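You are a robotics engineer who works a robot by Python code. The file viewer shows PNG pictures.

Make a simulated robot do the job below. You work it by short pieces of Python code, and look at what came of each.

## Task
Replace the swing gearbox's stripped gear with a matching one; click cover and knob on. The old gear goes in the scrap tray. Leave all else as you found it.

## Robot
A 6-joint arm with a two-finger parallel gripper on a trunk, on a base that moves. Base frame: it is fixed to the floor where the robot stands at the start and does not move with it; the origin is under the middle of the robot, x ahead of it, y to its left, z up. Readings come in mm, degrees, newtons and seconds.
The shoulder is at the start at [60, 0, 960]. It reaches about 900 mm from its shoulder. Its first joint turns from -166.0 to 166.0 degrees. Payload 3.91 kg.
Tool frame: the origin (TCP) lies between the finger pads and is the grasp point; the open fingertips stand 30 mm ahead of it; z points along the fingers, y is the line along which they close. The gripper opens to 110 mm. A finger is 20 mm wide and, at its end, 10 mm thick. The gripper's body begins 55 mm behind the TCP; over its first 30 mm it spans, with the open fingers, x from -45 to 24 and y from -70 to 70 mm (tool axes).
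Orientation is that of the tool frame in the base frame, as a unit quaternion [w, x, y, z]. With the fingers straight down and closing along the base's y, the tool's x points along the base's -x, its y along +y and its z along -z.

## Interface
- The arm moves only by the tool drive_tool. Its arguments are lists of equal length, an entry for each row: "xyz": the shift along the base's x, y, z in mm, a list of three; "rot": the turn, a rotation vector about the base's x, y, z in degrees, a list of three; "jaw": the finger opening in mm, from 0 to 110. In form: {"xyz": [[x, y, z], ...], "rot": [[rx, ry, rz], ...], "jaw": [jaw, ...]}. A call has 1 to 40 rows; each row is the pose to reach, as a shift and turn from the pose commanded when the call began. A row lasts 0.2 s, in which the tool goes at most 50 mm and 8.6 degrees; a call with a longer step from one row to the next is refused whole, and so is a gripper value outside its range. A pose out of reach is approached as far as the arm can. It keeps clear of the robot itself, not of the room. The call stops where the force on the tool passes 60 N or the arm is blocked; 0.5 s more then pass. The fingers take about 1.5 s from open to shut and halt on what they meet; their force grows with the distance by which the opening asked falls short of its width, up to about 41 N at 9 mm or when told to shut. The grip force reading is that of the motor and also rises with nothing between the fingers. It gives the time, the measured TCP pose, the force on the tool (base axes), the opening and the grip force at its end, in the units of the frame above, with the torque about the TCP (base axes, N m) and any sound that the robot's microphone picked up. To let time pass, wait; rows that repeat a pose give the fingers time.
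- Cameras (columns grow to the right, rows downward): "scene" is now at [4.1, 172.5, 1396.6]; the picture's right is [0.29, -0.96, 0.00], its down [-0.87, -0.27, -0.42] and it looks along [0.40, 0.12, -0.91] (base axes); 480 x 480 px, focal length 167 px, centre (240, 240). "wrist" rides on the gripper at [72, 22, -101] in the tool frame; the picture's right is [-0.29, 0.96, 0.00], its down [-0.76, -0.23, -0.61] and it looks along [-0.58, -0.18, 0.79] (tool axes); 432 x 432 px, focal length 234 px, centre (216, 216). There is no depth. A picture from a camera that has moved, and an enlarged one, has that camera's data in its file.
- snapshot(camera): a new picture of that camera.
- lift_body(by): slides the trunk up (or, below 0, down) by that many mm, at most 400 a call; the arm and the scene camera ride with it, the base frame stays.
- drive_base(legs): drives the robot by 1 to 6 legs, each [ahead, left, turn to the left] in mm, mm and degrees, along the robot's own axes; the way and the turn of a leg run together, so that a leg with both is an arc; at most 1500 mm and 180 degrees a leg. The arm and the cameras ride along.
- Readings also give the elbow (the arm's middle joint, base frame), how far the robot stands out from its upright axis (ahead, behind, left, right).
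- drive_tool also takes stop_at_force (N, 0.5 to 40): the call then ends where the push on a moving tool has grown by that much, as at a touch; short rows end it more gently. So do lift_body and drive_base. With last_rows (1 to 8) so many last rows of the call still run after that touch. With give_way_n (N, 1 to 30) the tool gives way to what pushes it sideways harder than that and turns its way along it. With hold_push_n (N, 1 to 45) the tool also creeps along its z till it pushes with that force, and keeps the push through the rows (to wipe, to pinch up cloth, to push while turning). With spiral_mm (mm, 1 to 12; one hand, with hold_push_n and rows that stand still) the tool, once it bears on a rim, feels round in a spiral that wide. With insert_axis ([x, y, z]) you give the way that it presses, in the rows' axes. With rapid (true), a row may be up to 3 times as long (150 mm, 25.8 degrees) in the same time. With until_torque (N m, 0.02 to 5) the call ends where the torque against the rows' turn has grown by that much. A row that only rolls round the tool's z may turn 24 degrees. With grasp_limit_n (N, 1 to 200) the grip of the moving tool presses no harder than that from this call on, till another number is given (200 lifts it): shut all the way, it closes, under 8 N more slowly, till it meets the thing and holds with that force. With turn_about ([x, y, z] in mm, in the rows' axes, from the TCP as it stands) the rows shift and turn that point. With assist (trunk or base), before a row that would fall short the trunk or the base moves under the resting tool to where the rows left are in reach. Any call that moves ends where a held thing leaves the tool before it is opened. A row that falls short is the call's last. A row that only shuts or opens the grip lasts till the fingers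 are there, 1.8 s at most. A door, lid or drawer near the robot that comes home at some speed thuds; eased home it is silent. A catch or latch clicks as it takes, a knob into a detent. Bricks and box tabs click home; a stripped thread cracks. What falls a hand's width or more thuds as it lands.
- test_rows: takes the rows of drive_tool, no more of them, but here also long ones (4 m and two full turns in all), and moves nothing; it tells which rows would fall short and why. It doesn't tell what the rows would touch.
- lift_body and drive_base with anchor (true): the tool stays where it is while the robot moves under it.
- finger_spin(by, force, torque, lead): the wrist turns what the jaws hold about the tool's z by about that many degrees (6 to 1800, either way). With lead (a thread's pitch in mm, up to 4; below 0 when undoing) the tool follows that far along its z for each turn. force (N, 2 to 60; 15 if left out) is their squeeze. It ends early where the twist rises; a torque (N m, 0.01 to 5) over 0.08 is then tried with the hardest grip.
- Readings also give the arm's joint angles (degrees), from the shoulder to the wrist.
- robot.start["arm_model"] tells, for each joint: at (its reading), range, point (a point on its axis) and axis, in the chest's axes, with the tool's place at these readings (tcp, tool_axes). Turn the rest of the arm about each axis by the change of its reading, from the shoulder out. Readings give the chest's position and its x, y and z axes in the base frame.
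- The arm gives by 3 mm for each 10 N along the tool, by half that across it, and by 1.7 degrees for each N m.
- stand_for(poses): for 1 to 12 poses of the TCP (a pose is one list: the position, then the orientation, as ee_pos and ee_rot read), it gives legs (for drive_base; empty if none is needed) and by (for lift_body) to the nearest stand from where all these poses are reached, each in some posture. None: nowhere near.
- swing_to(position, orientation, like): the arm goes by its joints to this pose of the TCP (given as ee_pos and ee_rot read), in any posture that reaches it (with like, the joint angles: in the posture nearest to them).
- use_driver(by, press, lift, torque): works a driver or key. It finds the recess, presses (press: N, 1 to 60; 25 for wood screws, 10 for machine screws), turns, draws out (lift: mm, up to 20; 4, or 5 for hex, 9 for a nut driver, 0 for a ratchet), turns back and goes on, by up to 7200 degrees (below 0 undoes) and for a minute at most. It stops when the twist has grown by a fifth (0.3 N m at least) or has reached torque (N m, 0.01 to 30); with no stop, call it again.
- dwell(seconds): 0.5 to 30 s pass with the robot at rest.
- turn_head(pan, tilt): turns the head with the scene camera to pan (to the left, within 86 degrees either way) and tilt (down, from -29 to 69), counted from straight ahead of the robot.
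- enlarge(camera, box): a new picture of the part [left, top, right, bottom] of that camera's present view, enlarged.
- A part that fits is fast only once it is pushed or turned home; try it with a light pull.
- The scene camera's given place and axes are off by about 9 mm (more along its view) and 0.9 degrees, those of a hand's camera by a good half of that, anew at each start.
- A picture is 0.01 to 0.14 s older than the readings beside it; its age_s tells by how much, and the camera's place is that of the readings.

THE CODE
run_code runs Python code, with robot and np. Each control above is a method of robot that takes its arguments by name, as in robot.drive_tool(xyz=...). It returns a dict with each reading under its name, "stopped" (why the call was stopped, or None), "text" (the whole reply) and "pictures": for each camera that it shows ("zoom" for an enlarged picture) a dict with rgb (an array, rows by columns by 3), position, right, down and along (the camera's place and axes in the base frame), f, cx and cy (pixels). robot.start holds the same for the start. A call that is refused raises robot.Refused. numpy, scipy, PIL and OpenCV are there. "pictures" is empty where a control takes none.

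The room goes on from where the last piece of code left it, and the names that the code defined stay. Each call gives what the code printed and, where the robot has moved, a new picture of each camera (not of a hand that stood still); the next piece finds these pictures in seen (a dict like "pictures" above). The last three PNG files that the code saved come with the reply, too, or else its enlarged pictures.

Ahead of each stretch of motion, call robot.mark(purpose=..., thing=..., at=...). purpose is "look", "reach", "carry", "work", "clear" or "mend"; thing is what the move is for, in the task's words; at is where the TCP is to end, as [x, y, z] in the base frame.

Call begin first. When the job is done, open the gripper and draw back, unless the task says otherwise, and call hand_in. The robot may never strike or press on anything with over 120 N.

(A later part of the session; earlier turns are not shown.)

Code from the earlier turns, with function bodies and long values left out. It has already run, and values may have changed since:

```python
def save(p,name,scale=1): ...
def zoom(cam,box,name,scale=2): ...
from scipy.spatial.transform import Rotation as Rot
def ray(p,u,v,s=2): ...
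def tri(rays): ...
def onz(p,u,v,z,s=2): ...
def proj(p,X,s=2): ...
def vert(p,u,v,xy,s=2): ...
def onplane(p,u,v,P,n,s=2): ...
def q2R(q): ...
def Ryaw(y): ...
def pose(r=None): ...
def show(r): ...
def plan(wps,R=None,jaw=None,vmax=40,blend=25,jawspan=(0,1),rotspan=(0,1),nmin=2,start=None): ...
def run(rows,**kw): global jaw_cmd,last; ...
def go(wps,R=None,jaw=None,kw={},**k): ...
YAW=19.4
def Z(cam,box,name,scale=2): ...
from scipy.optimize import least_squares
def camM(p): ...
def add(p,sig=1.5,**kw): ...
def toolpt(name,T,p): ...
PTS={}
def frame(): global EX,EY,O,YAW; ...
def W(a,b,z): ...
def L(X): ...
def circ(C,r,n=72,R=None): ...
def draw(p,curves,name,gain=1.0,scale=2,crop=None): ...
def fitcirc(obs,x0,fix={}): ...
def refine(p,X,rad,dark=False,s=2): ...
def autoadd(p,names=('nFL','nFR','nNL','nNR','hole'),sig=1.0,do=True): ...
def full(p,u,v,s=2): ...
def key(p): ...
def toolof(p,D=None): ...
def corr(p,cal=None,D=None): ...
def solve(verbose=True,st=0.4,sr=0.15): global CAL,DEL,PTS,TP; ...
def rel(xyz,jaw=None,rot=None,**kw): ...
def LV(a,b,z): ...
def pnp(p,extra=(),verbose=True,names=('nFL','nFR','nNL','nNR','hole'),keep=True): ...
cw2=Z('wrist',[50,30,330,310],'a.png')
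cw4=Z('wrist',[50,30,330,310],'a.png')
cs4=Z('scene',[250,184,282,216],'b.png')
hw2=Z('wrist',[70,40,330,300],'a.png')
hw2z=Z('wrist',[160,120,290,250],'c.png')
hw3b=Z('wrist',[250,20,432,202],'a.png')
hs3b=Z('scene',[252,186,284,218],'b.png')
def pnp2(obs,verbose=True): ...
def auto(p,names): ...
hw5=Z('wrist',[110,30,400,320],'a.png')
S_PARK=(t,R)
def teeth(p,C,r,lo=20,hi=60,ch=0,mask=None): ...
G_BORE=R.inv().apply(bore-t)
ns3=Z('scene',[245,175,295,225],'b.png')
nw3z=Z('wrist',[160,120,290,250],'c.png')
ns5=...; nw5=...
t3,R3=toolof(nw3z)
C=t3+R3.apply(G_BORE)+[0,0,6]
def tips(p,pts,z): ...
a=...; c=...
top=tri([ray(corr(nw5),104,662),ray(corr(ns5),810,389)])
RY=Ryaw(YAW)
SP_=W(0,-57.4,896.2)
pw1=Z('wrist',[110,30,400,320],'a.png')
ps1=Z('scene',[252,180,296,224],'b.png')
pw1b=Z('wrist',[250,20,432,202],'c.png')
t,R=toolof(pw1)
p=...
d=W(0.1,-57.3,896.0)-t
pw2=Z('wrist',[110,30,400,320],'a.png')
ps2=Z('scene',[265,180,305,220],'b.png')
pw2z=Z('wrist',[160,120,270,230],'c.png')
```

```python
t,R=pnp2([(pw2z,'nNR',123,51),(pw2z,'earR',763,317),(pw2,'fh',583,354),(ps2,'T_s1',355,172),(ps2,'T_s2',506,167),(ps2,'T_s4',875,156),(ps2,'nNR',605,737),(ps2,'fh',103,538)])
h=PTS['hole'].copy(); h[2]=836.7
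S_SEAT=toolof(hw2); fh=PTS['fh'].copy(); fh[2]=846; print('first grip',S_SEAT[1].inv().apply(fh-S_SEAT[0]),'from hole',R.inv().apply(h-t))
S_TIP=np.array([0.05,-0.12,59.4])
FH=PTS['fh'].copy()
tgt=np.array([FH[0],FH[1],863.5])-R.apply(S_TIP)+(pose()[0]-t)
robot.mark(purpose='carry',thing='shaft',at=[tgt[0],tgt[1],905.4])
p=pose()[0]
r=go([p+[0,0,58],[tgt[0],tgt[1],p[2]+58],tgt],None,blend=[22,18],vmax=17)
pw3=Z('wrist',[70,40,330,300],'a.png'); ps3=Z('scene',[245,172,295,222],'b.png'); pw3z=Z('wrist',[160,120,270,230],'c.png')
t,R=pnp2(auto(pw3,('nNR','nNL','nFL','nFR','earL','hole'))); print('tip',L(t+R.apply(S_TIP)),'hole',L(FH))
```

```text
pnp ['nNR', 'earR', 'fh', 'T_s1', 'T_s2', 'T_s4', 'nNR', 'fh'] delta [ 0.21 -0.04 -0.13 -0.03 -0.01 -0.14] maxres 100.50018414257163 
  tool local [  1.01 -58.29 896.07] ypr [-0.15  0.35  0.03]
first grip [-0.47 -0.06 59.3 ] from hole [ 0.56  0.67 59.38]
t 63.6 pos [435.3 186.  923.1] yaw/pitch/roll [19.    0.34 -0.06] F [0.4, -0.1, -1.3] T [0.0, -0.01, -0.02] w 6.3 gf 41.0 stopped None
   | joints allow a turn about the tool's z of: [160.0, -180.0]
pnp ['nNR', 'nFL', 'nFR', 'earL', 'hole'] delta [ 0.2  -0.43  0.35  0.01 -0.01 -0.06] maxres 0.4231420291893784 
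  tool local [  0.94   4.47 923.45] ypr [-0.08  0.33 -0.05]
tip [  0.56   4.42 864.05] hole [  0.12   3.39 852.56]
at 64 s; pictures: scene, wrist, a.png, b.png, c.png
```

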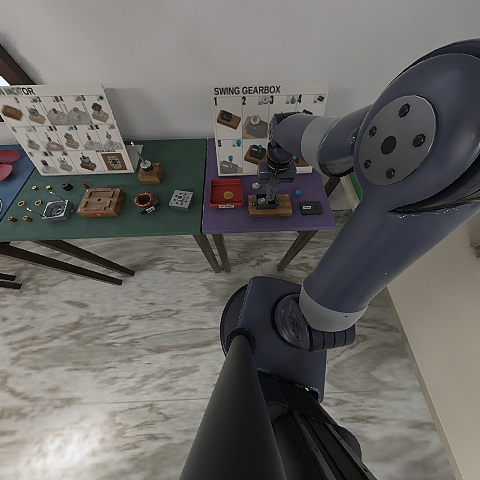

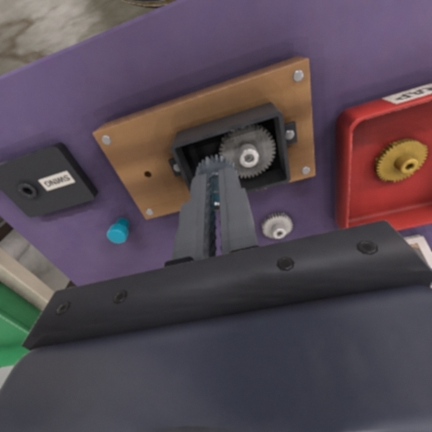

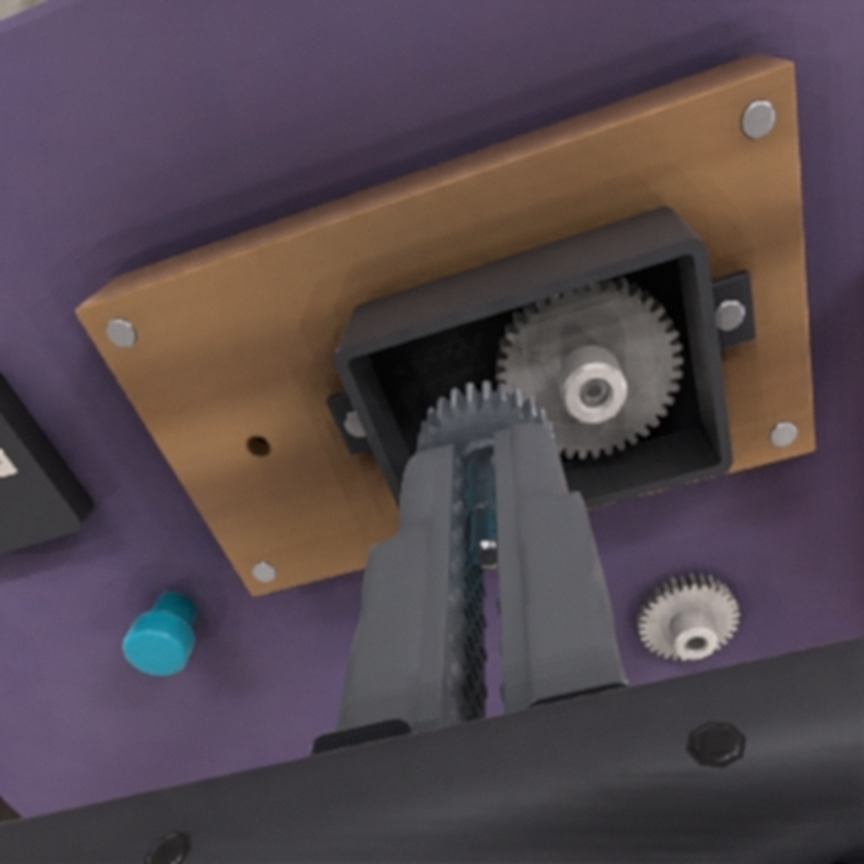

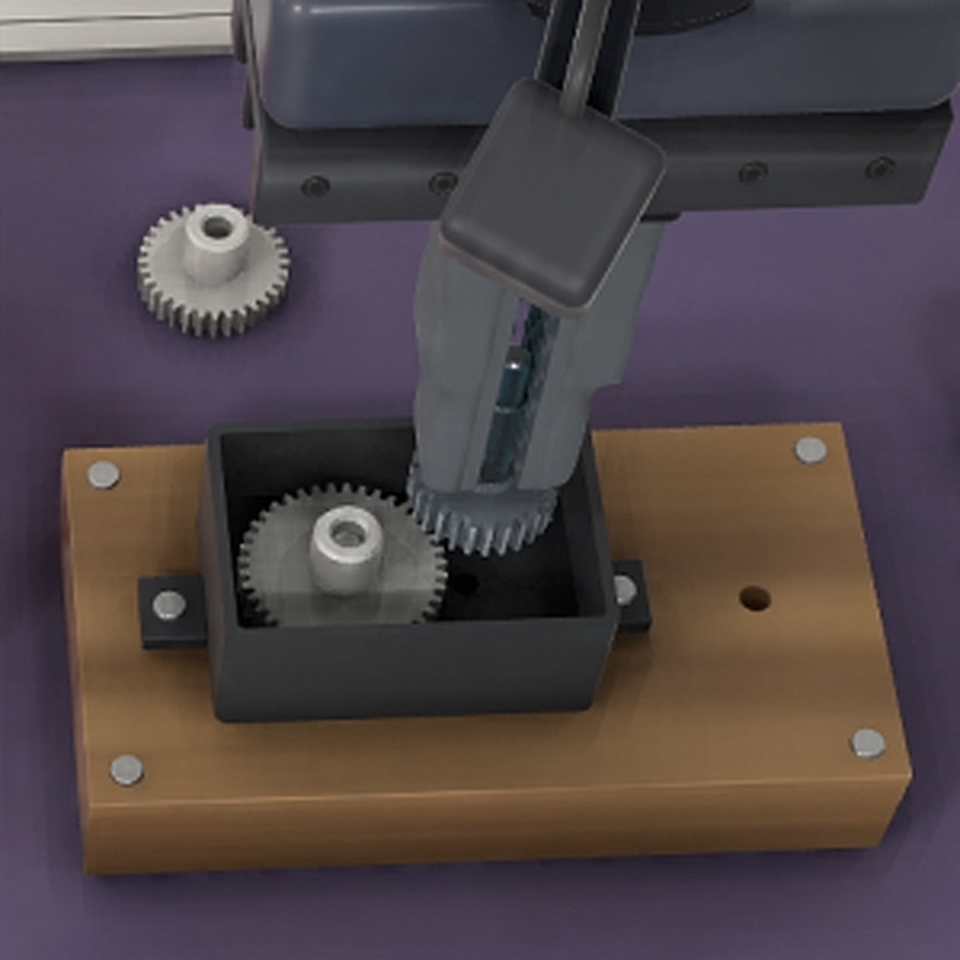

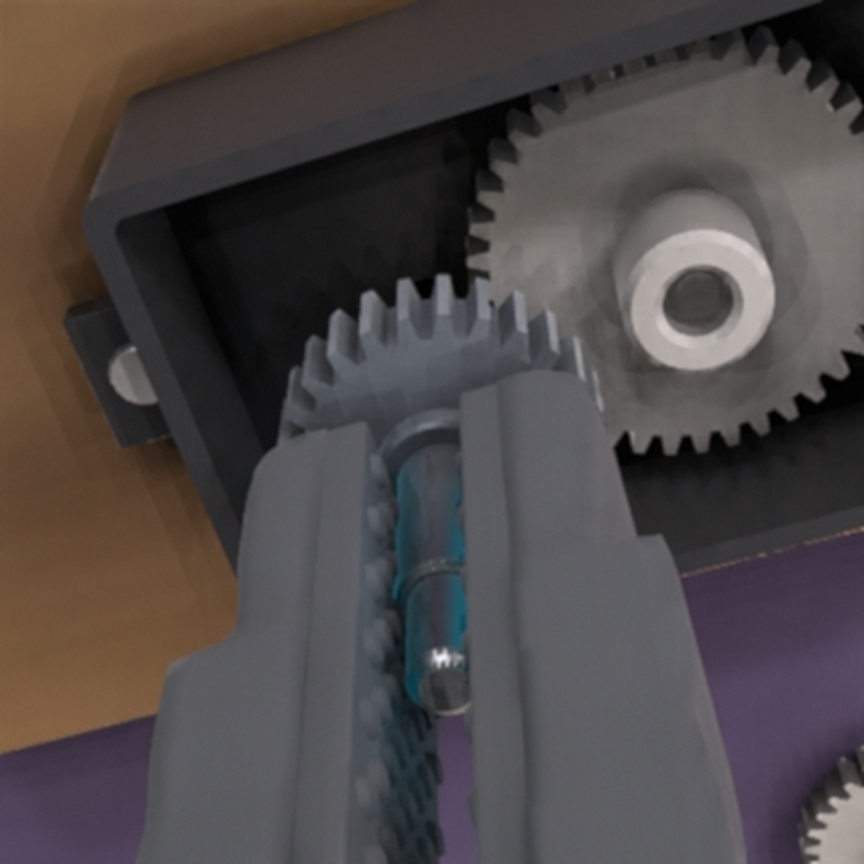

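```python
S_TIP=np.array([0.15,0.0,59.4])
b=t+R.apply(S_TIP); d=np.array([FH[0],FH[1],855.5])-b; dd=d*[1,1,0]
r=rel([dd*0.7+[0,0,d[2]*0.3],dd+[0,0,d[2]*0.7],d],stop_at_force=5)
pw4=Z('wrist',[70,40,330,300],'a.png')
t,R=pnp2(auto(pw4,('nNR','nNL','nFL','nFR','earL','hole'))); b=t+R.apply(S_TIP); print('tip',L(b))
d=(FH-b)*[1,1,0]; print(d)
if np.linalg.norm(d)<1.3 and r['stopped'] is None:
    r=rel([d*0.8+[0,0,-z] for z in (1,2.2,3.5,5,6.5,8,9.5,11,12.5,14,15)],stop_at_force=5)
    pw5=Z('wrist',[70,40,330,300],'a.png'); ps5=Z('scene',[245,172,295,222],'b.png'); pw5z=Z('wrist',[160,120,290,250],'c.png')
    t,R=pnp2(auto(pw5,('nNR','nNL','nFL','nFR','earL','hole'))); b=t+R.apply(S_TIP); print('tip',L(b))
```

```text
t 64.5 pos [436.8 184.7 915.1] yaw/pitch/roll [19.    0.34 -0.06] F [0.1, 0.0, 0.1] T [-0.02, -0.03, 0.01] w 6.3 gf 41.0 stopped None
   | joints allow a turn about the tool's z of: [160.0, -180.0]
pnp ['nNR', 'nFL', 'nFR', 'earL', 'hole'] delta [ 0.17 -1.   -0.51  0.   -0.01 -0.08] maxres 0.4292371968400488 
  tool local [  1.72   2.22 914.59] ypr [-0.09  0.33 -0.06]
tip [  1.23   2.28 855.2 ]
[-1.41  0.68 -0.  ]
at 65 s; pictures: scene, wrist, a.png
```

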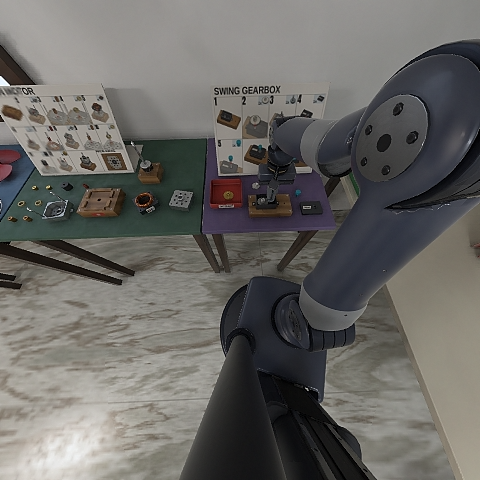

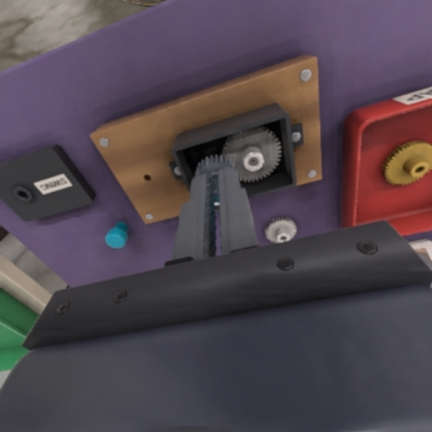

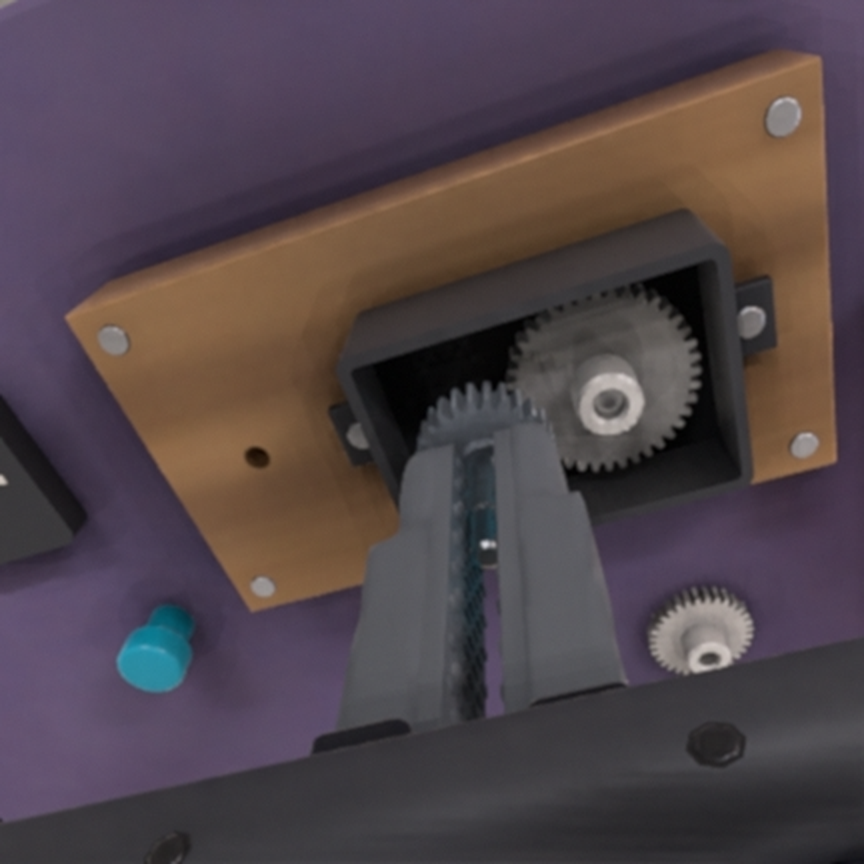

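```python
r=rel([d*0.75+[0,0,-z] for z in (0.6,1.6,2.8,4.2,5.8,7.4,9,10.5,12,13.5,15)],stop_at_force=5)
pw5=Z('wrist',[70,40,330,300],'a.png'); ps5=Z('scene',[245,172,295,222],'b.png'); pw5z=Z('wrist',[160,120,290,250],'c.png')
t,R=pnp2(auto(pw5,('nNR','nNL','nFL','nFR','earL','hole'))); b=t+R.apply(S_TIP); print('tip',L(b))
```

```text
t 67.2 pos [434.8 184.9 904. ] yaw/pitch/roll [19.    0.34 -0.06] F [-0.3, 0.0, 0.6] T [0.02, 0.03, 0.01] w 6.3 gf 40.9 stopped stopped in row 11: the force on the tool changed by as much as was asked; the commanded pose now lies on the row's line, as far along as the tool got
   | joints allow a turn about the tool's z of: [160.0, -180.0]
   | stopped in row 11: the force on the tool changed by as much as was asked; the commanded pose now lies on the row's line, as far along as the tool got
pnp ['nNR', 'nFL', 'nFR', 'earL', 'hole'] delta [ 0.79 -0.49  0.69  0.01 -0.03 -0.06] maxres 0.5552144420504135 
  tool local [  0.65   3.34 904.69] ypr [-0.08  0.31 -0.04]
tip [  0.18   3.41 845.29]
at 67 s; pictures: scene, wrist, a.png, b.png, c.png
```

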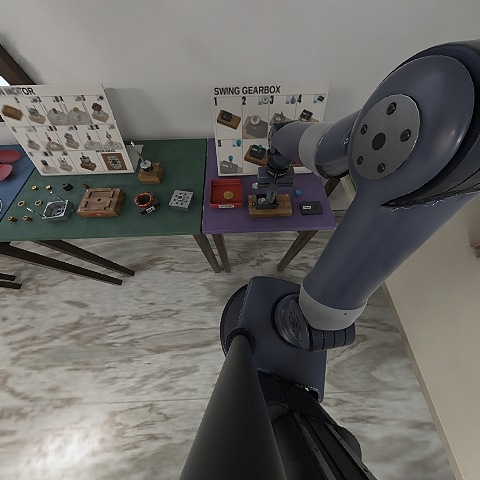

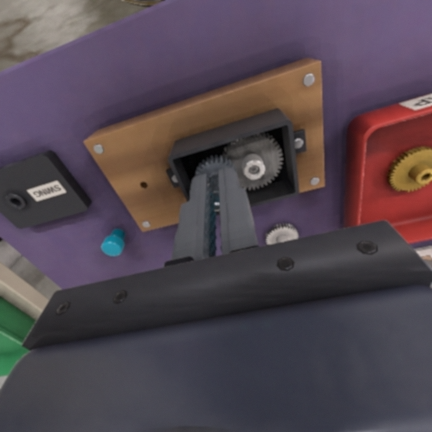

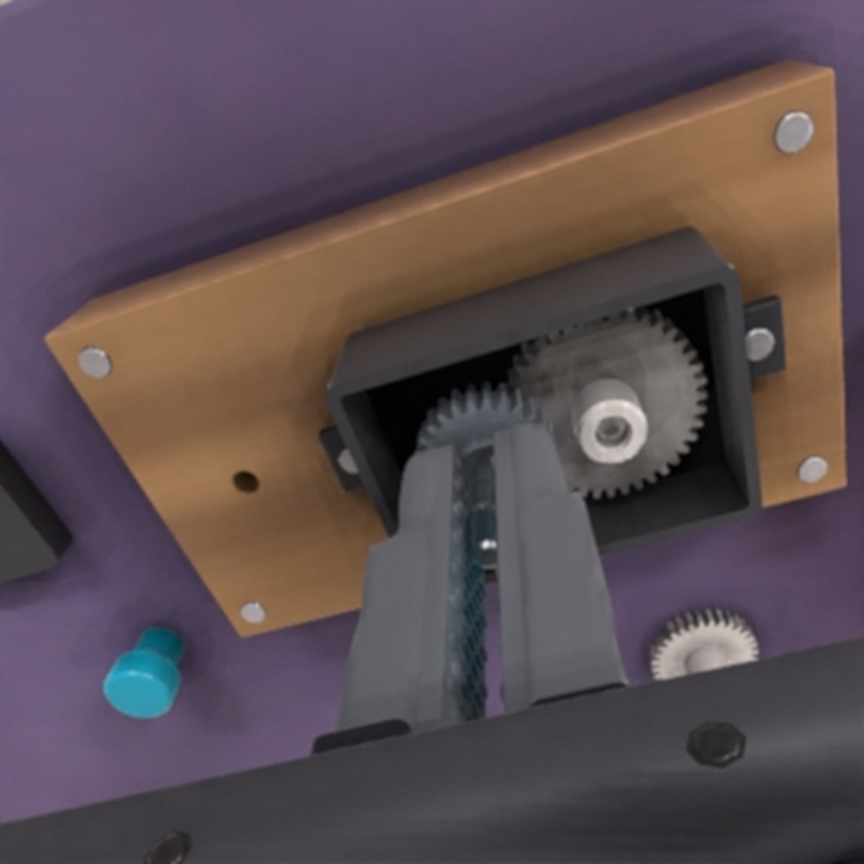

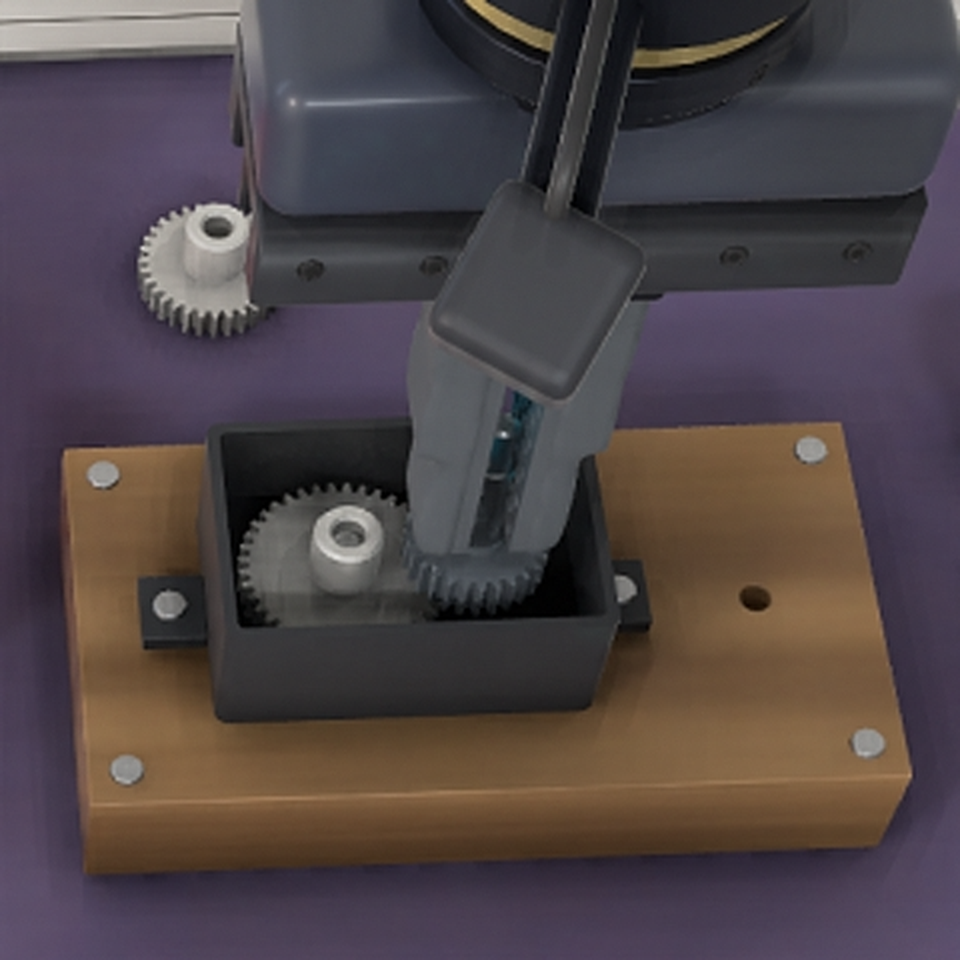

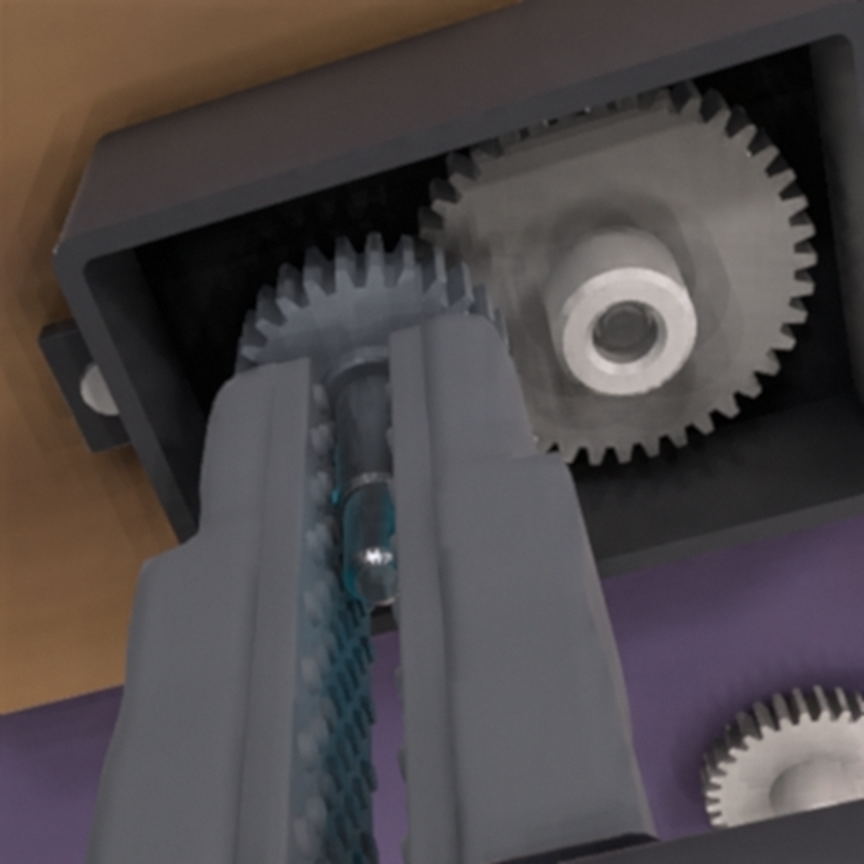

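```python
RY=Ryaw(YAW)
robot.mark(purpose='clear',thing='shaft',at=(pose()[0]+[0,0,35]).tolist())
r=rel([[0,0,0]],jaw=20)
C_TAB=toolof(cw4); CT=C_TAB[0].copy(); print(L(CT))
robot.mark(purpose='reach',thing='cover',at=CT.tolist())
p=pose()[0]
r=go([p+[0,0,52],[CT[0],CT[1],948],CT+[0,0,5]],RY,97,blend=[22,55],vmax=36,jawspan=(0.27,0.72))
vw1=Z('wrist',[50,30,330,310],'a.png'); vs1=Z('scene',[250,184,282,216],'b.png'); vs2=Z('scene',[275,170,335,230],'c.png')
```

```text
t 67.7 pos [435.5 184.3 904.7] yaw/pitch/roll [19.    0.43 -0.19] F [-0.1, 0.2, -0.3] T [0.01, 0.04, -0.04] w 20.3 gf 0.2 stopped None
   | mean force: [-0.28, -0.02, 0.54]
   | joints allow a turn about the tool's z of: [160.0, -180.0]
[ -14.39 -167.52  850.22]
t 70.6 pos [476.3  18.7 857.9] yaw/pitch/roll [19.11 -0.32  0.17] F [-0.5, 0.4, -1.2] T [-0.04, 0.0, 0.01] w 97.0 gf 0.0 stopped None
   | joints allow a turn about the tool's z of: [190.0, -150.0]
at 71 s; pictures: scene, wrist, a.png, b.png, c.png
```

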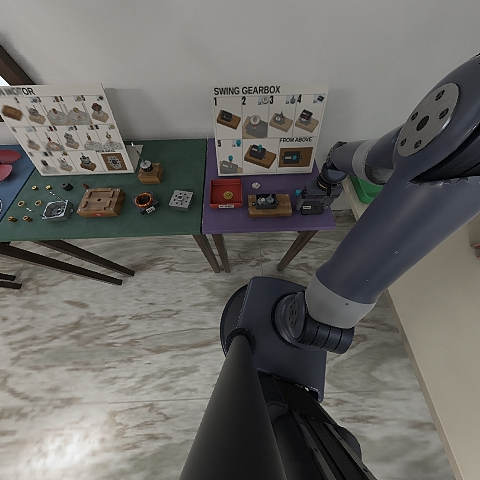

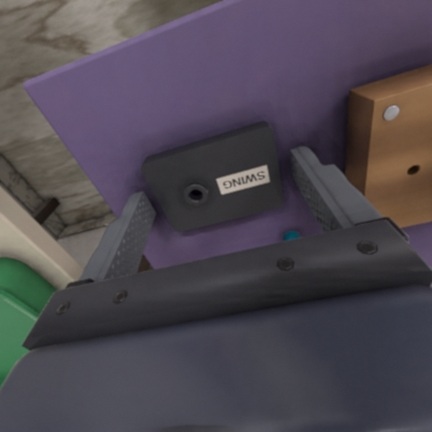

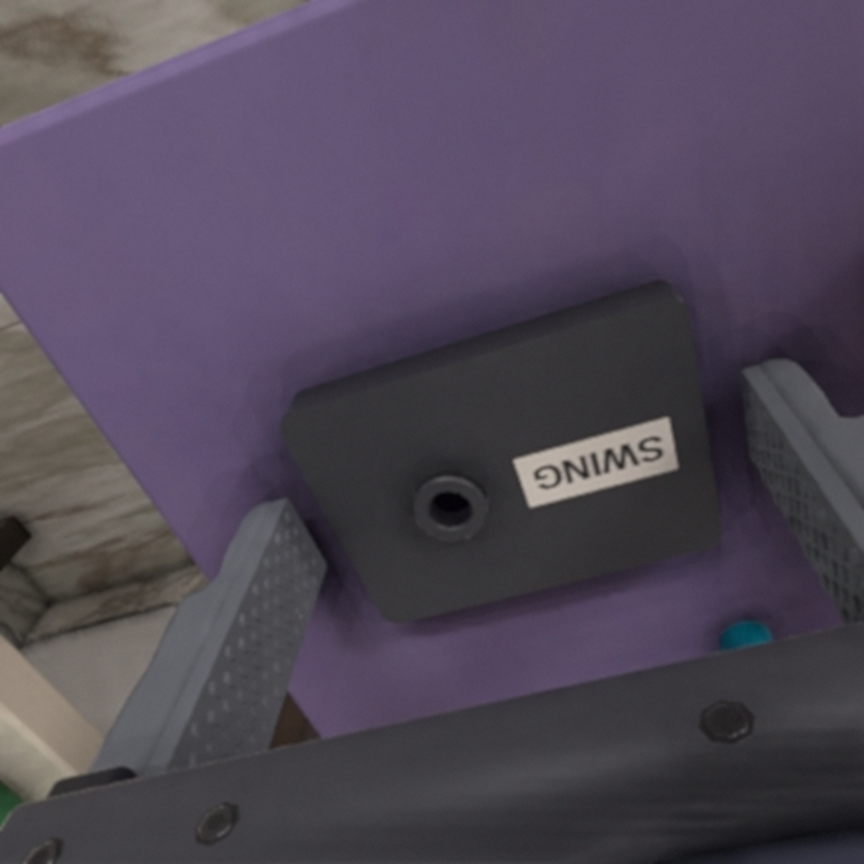

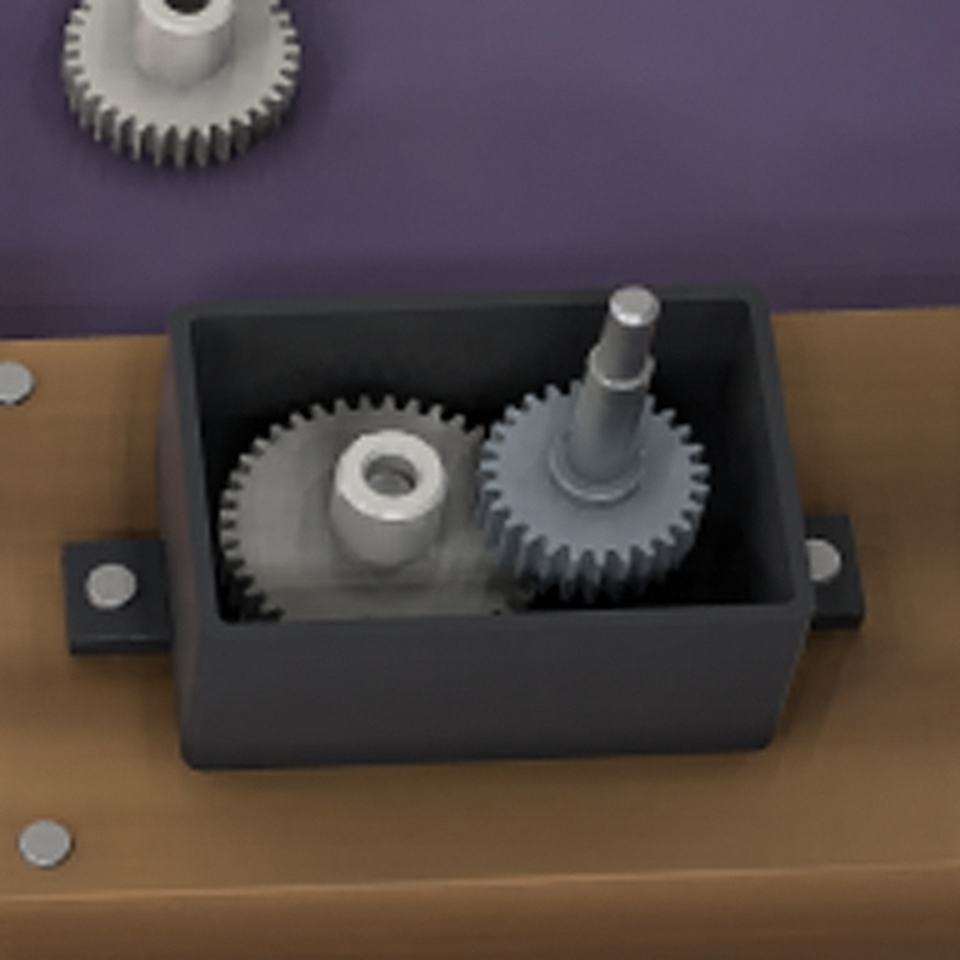

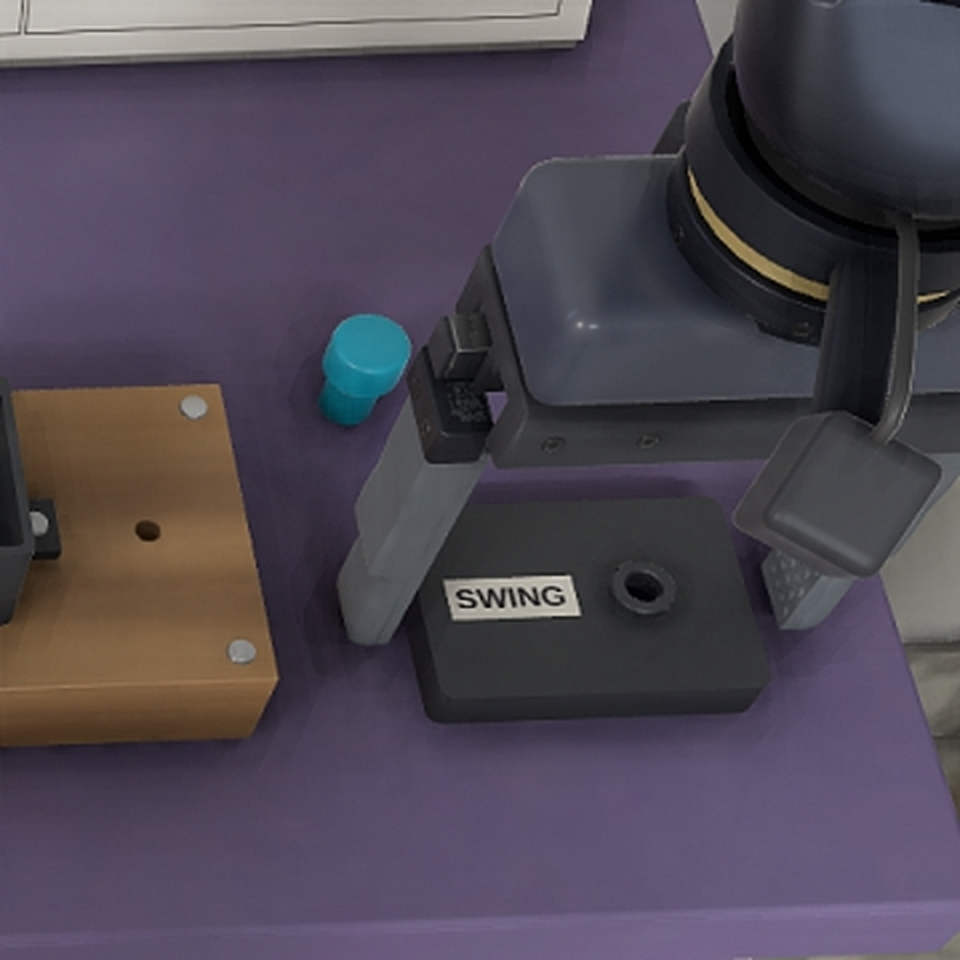

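```python
vw1b=Z('wrist',[332,80,432,200],'a.png')
t,R=pnp2(auto(vw1b,('nNR',))+[(vs2,'T_s1',553,444),(vs2,'T_s2',648,441),(vs2,'nFR',194,407),(vs2,'nNR',242,651),(vs2,'hole',147.6,531)])
lw=dict(lFL=(679,468),lNL=(669,417),lNR=(513,459),lFR=(529,508)); ls=dict(lFL=(443,579),lFR=(572,575),lNR=(581,615),lNL=(451,620))
def labpose(p,lw):
    """label corners in the tool frame, from the known label shape (level cover)"""
    q=corr(p); P0=np.array([PTS[k] for k in lw]); c0=P0.mean(0)
    def res(x): 
        P=Rot.from_euler('z',x[3],degrees=True).apply(P0-c0)+x[:3]
        return np.concatenate([proj(q,X)-uv for X,uv in zip(P,lw.values())])
    t,R=toolof(p); s=least_squares(res,np.r_[t-[0,0,25],0]); return s.x,np.abs(s.fun).max()
x,e=labpose(vw1,lw); print('label from wrist',L(x[:3]),x[3],e)
print('label tri',[L(tri([ray(corr(vw1),*lw[k]),ray(corr(vs2),*ls[k])])[0]) for k in lw])
print('label seated',L(np.mean([PTS[k] for k in lw],0)),'seat tool',L(toolof(cw2)[0]))
print('label scene on z',[L(onz(corr(vs2),*ls[k],829.6)) for k in lw],[L(onz(corr(vw1),*lw[k],829.6)) for k in lw])
```

```text
pnp ['nNR', 'T_s1', 'T_s2', 'nFR', 'nNR', 'hole'] delta [ 1.05 -0.38 -0.67 -0.02 -0.03 -0.03] maxres 0.3779807644603655 
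  tool local [ -13.98 -167.29  857.23] ypr [ 0.07 -0.35  0.15]
label from wrist [ -13.79 -149.85  830.68] 0.2755786298742827 0.4251649666466619
label tri [array([  -7.64, -133.64,  830.62]), array([ -19.24, -133.68,  829.65]), array([ -19.59, -165.93,  830.17]), array([  -7.61, -166.06,  830.6 ])]
label seated [  0.34  35.35 875.77] seat tool [ -0.7   17.48 895.69]
label scene on z [array([  -6.79, -134.14,  829.6 ]), array([ -19.17, -133.71,  829.6 ]), array([ -19.08, -166.21,  829.6 ]), array([  -6.98, -166.59,  829.6 ])] [array([  -7.12, -133.56,  829.6 ]), array([ -19.25, -133.69,  829.6 ]), array([ -19.4 , -166.04,  829.6 ]), array([  -6.91, -166.2 ,  829.6 ])]
at 71 s; pictures: a.png
```

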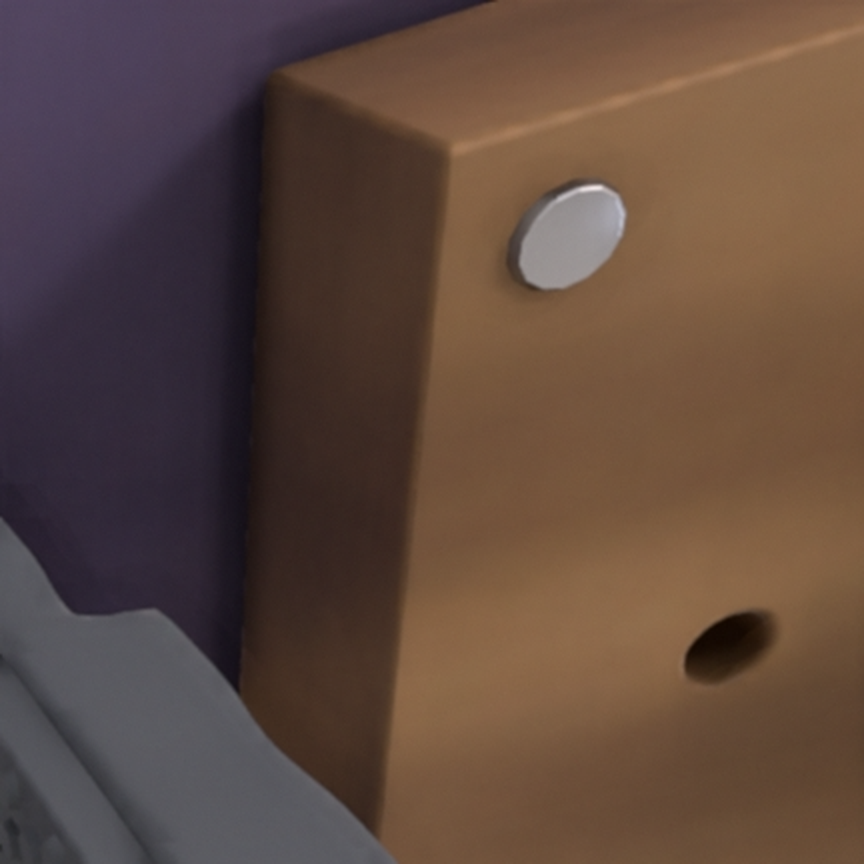

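```python
d=W(-13.7,-167.8,851.0)-t; print(d)
r=rel([d*0.45,d*0.85,d,d],jaw=[95,92,87,60])
vw2=Z('wrist',[50,30,330,310],'a.png'); vw2z=Z('wrist',[170,150,290,270],'c.png'); vs3=Z('scene',[285,180,335,230],'b.png'); vw2b=Z('wrist',[332,80,432,200],'d.png'); save(vw2,'a.png',2); save(vs3,'b.png',2); save(vw2z,'c.png',2)
```

```text
[ 0.43 -0.39 -6.23]
t 72.0 pos [476.8  16.1 850.1] yaw/pitch/roll [19.   -0.21  0.15] F [0.5, 0.1, 1.0] T [-0.06, -0.05, 0.01] w 81.1 gf 40.5 stopped None
   | joints allow a turn about the tool's z of: [190.0, -150.0]
at 72 s; pictures: scene, wrist, a.png, b.png, c.png
```

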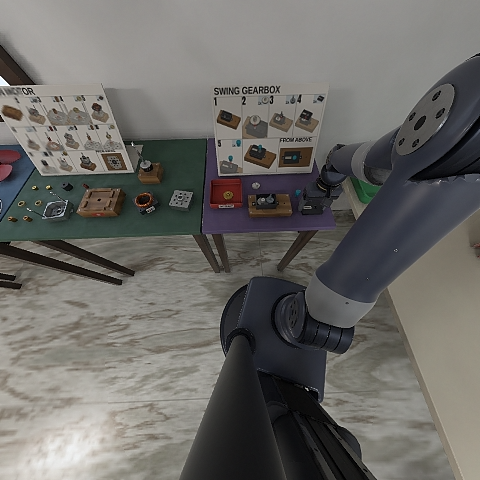

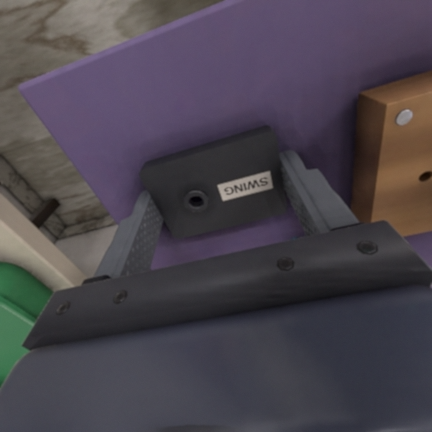

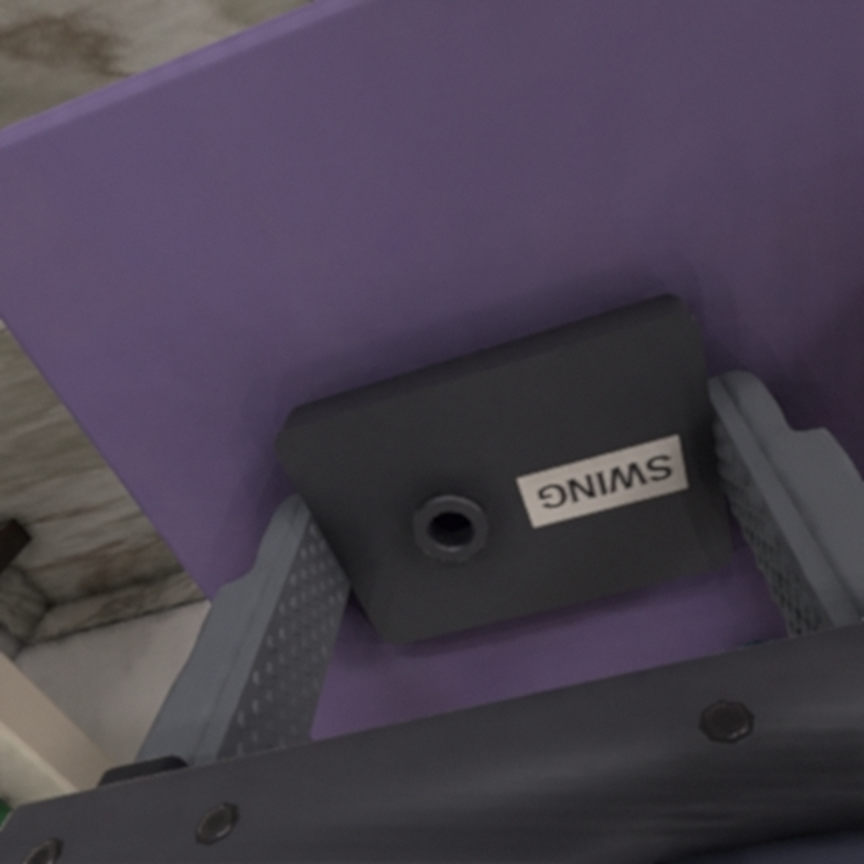

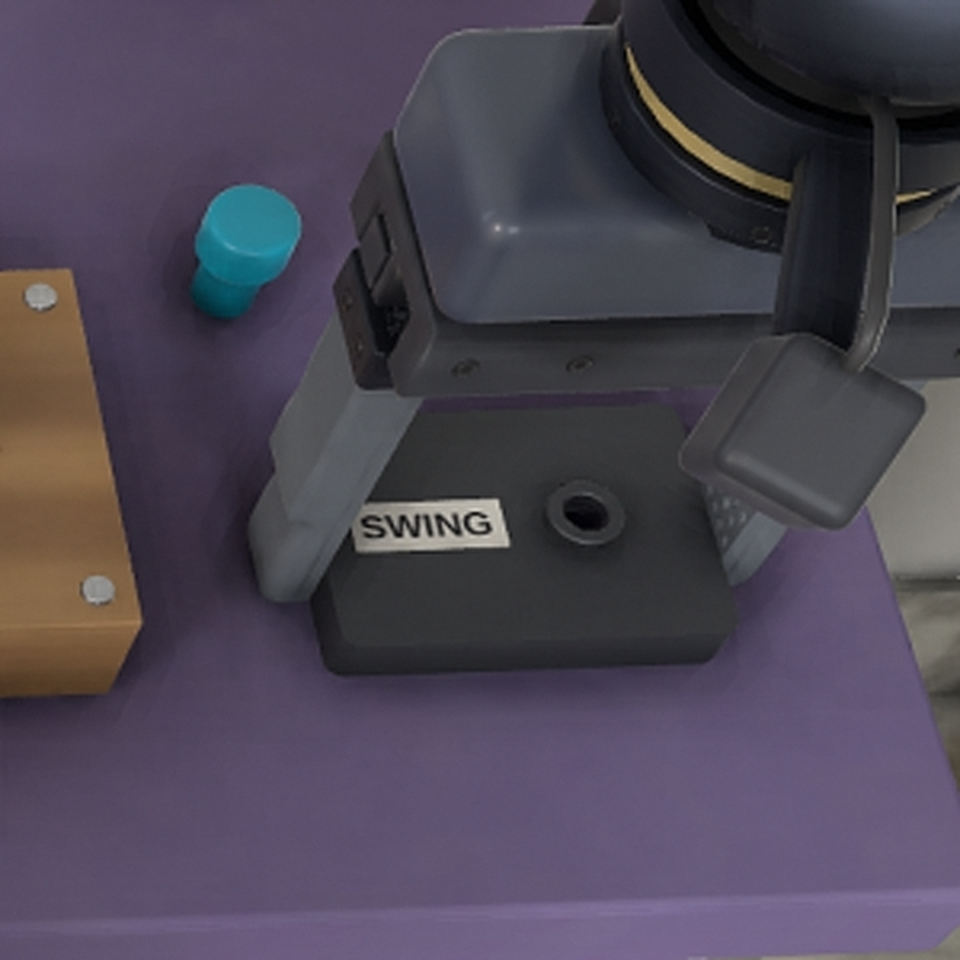

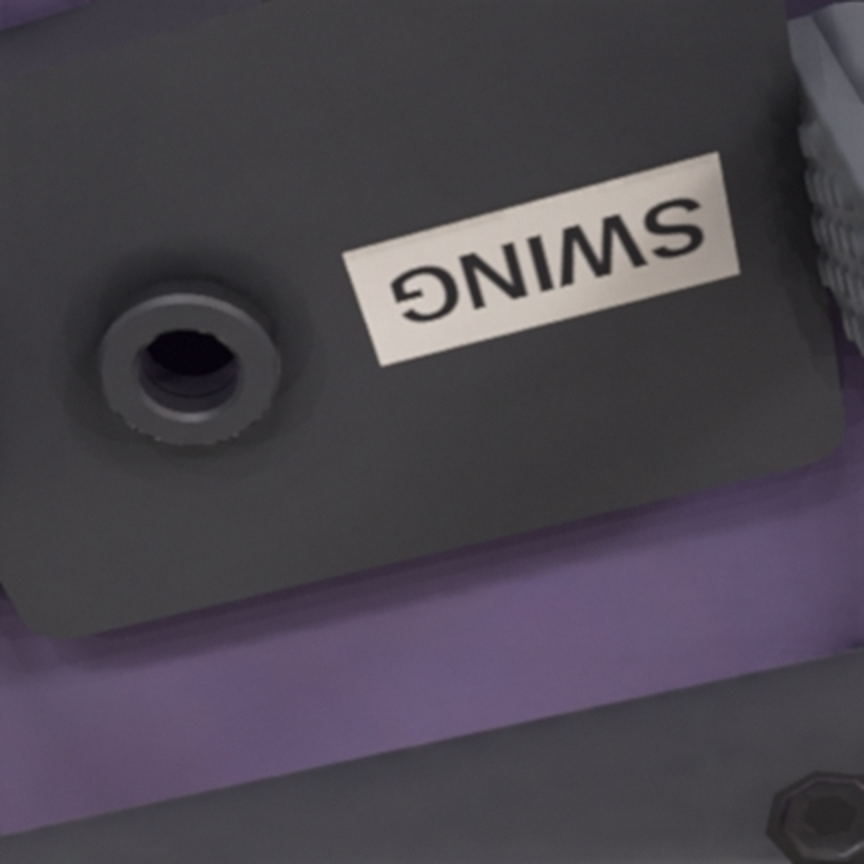

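```python
C_SEAT=toolof(cw2); CS=C_SEAT[0]+LV(0.1,0,0); print(L(CS))
robot.mark(purpose='carry',thing='cover',at=CS.tolist())
p=pose()[0]
r=go([p+[0,0,104],[CS[0],CS[1],955],[CS[0],CS[1],929]],C_SEAT[1],blend=[45,16],vmax=34)
vw3=Z('wrist',[50,30,330,310],'a.png'); vs4=Z('scene',[245,172,295,222],'b.png'); vw3z=Z('wrist',[170,150,290,270],'c.png')
t,R=pnp2(auto(vw3,('nNR','nNL','hole'))); print('err',L(t)-L(CS))
```

```text
[ -0.6   17.48 895.69]
t 75.0 pos [430.5 198.3 928.3] yaw/pitch/roll [19.   -0.21  0.15] F [0.3, -0.1, -0.1] T [-0.01, -0.02, 0.03] w 81.1 gf 41.5 stopped None
   | joints allow a turn about the tool's z of: [160.0, -180.0]
pnp ['nNR', 'nNL', 'hole'] delta [ 0.46  0.51  0.31  0.02 -0.01 -0.01] maxres 0.3152313184186539 
  tool local [  0.96  18.46 928.61] ypr [-0.03 -0.22  0.17]
err [ 1.57  0.98 32.93]
at 75 s; pictures: scene, wrist, a.png, b.png, c.png
```

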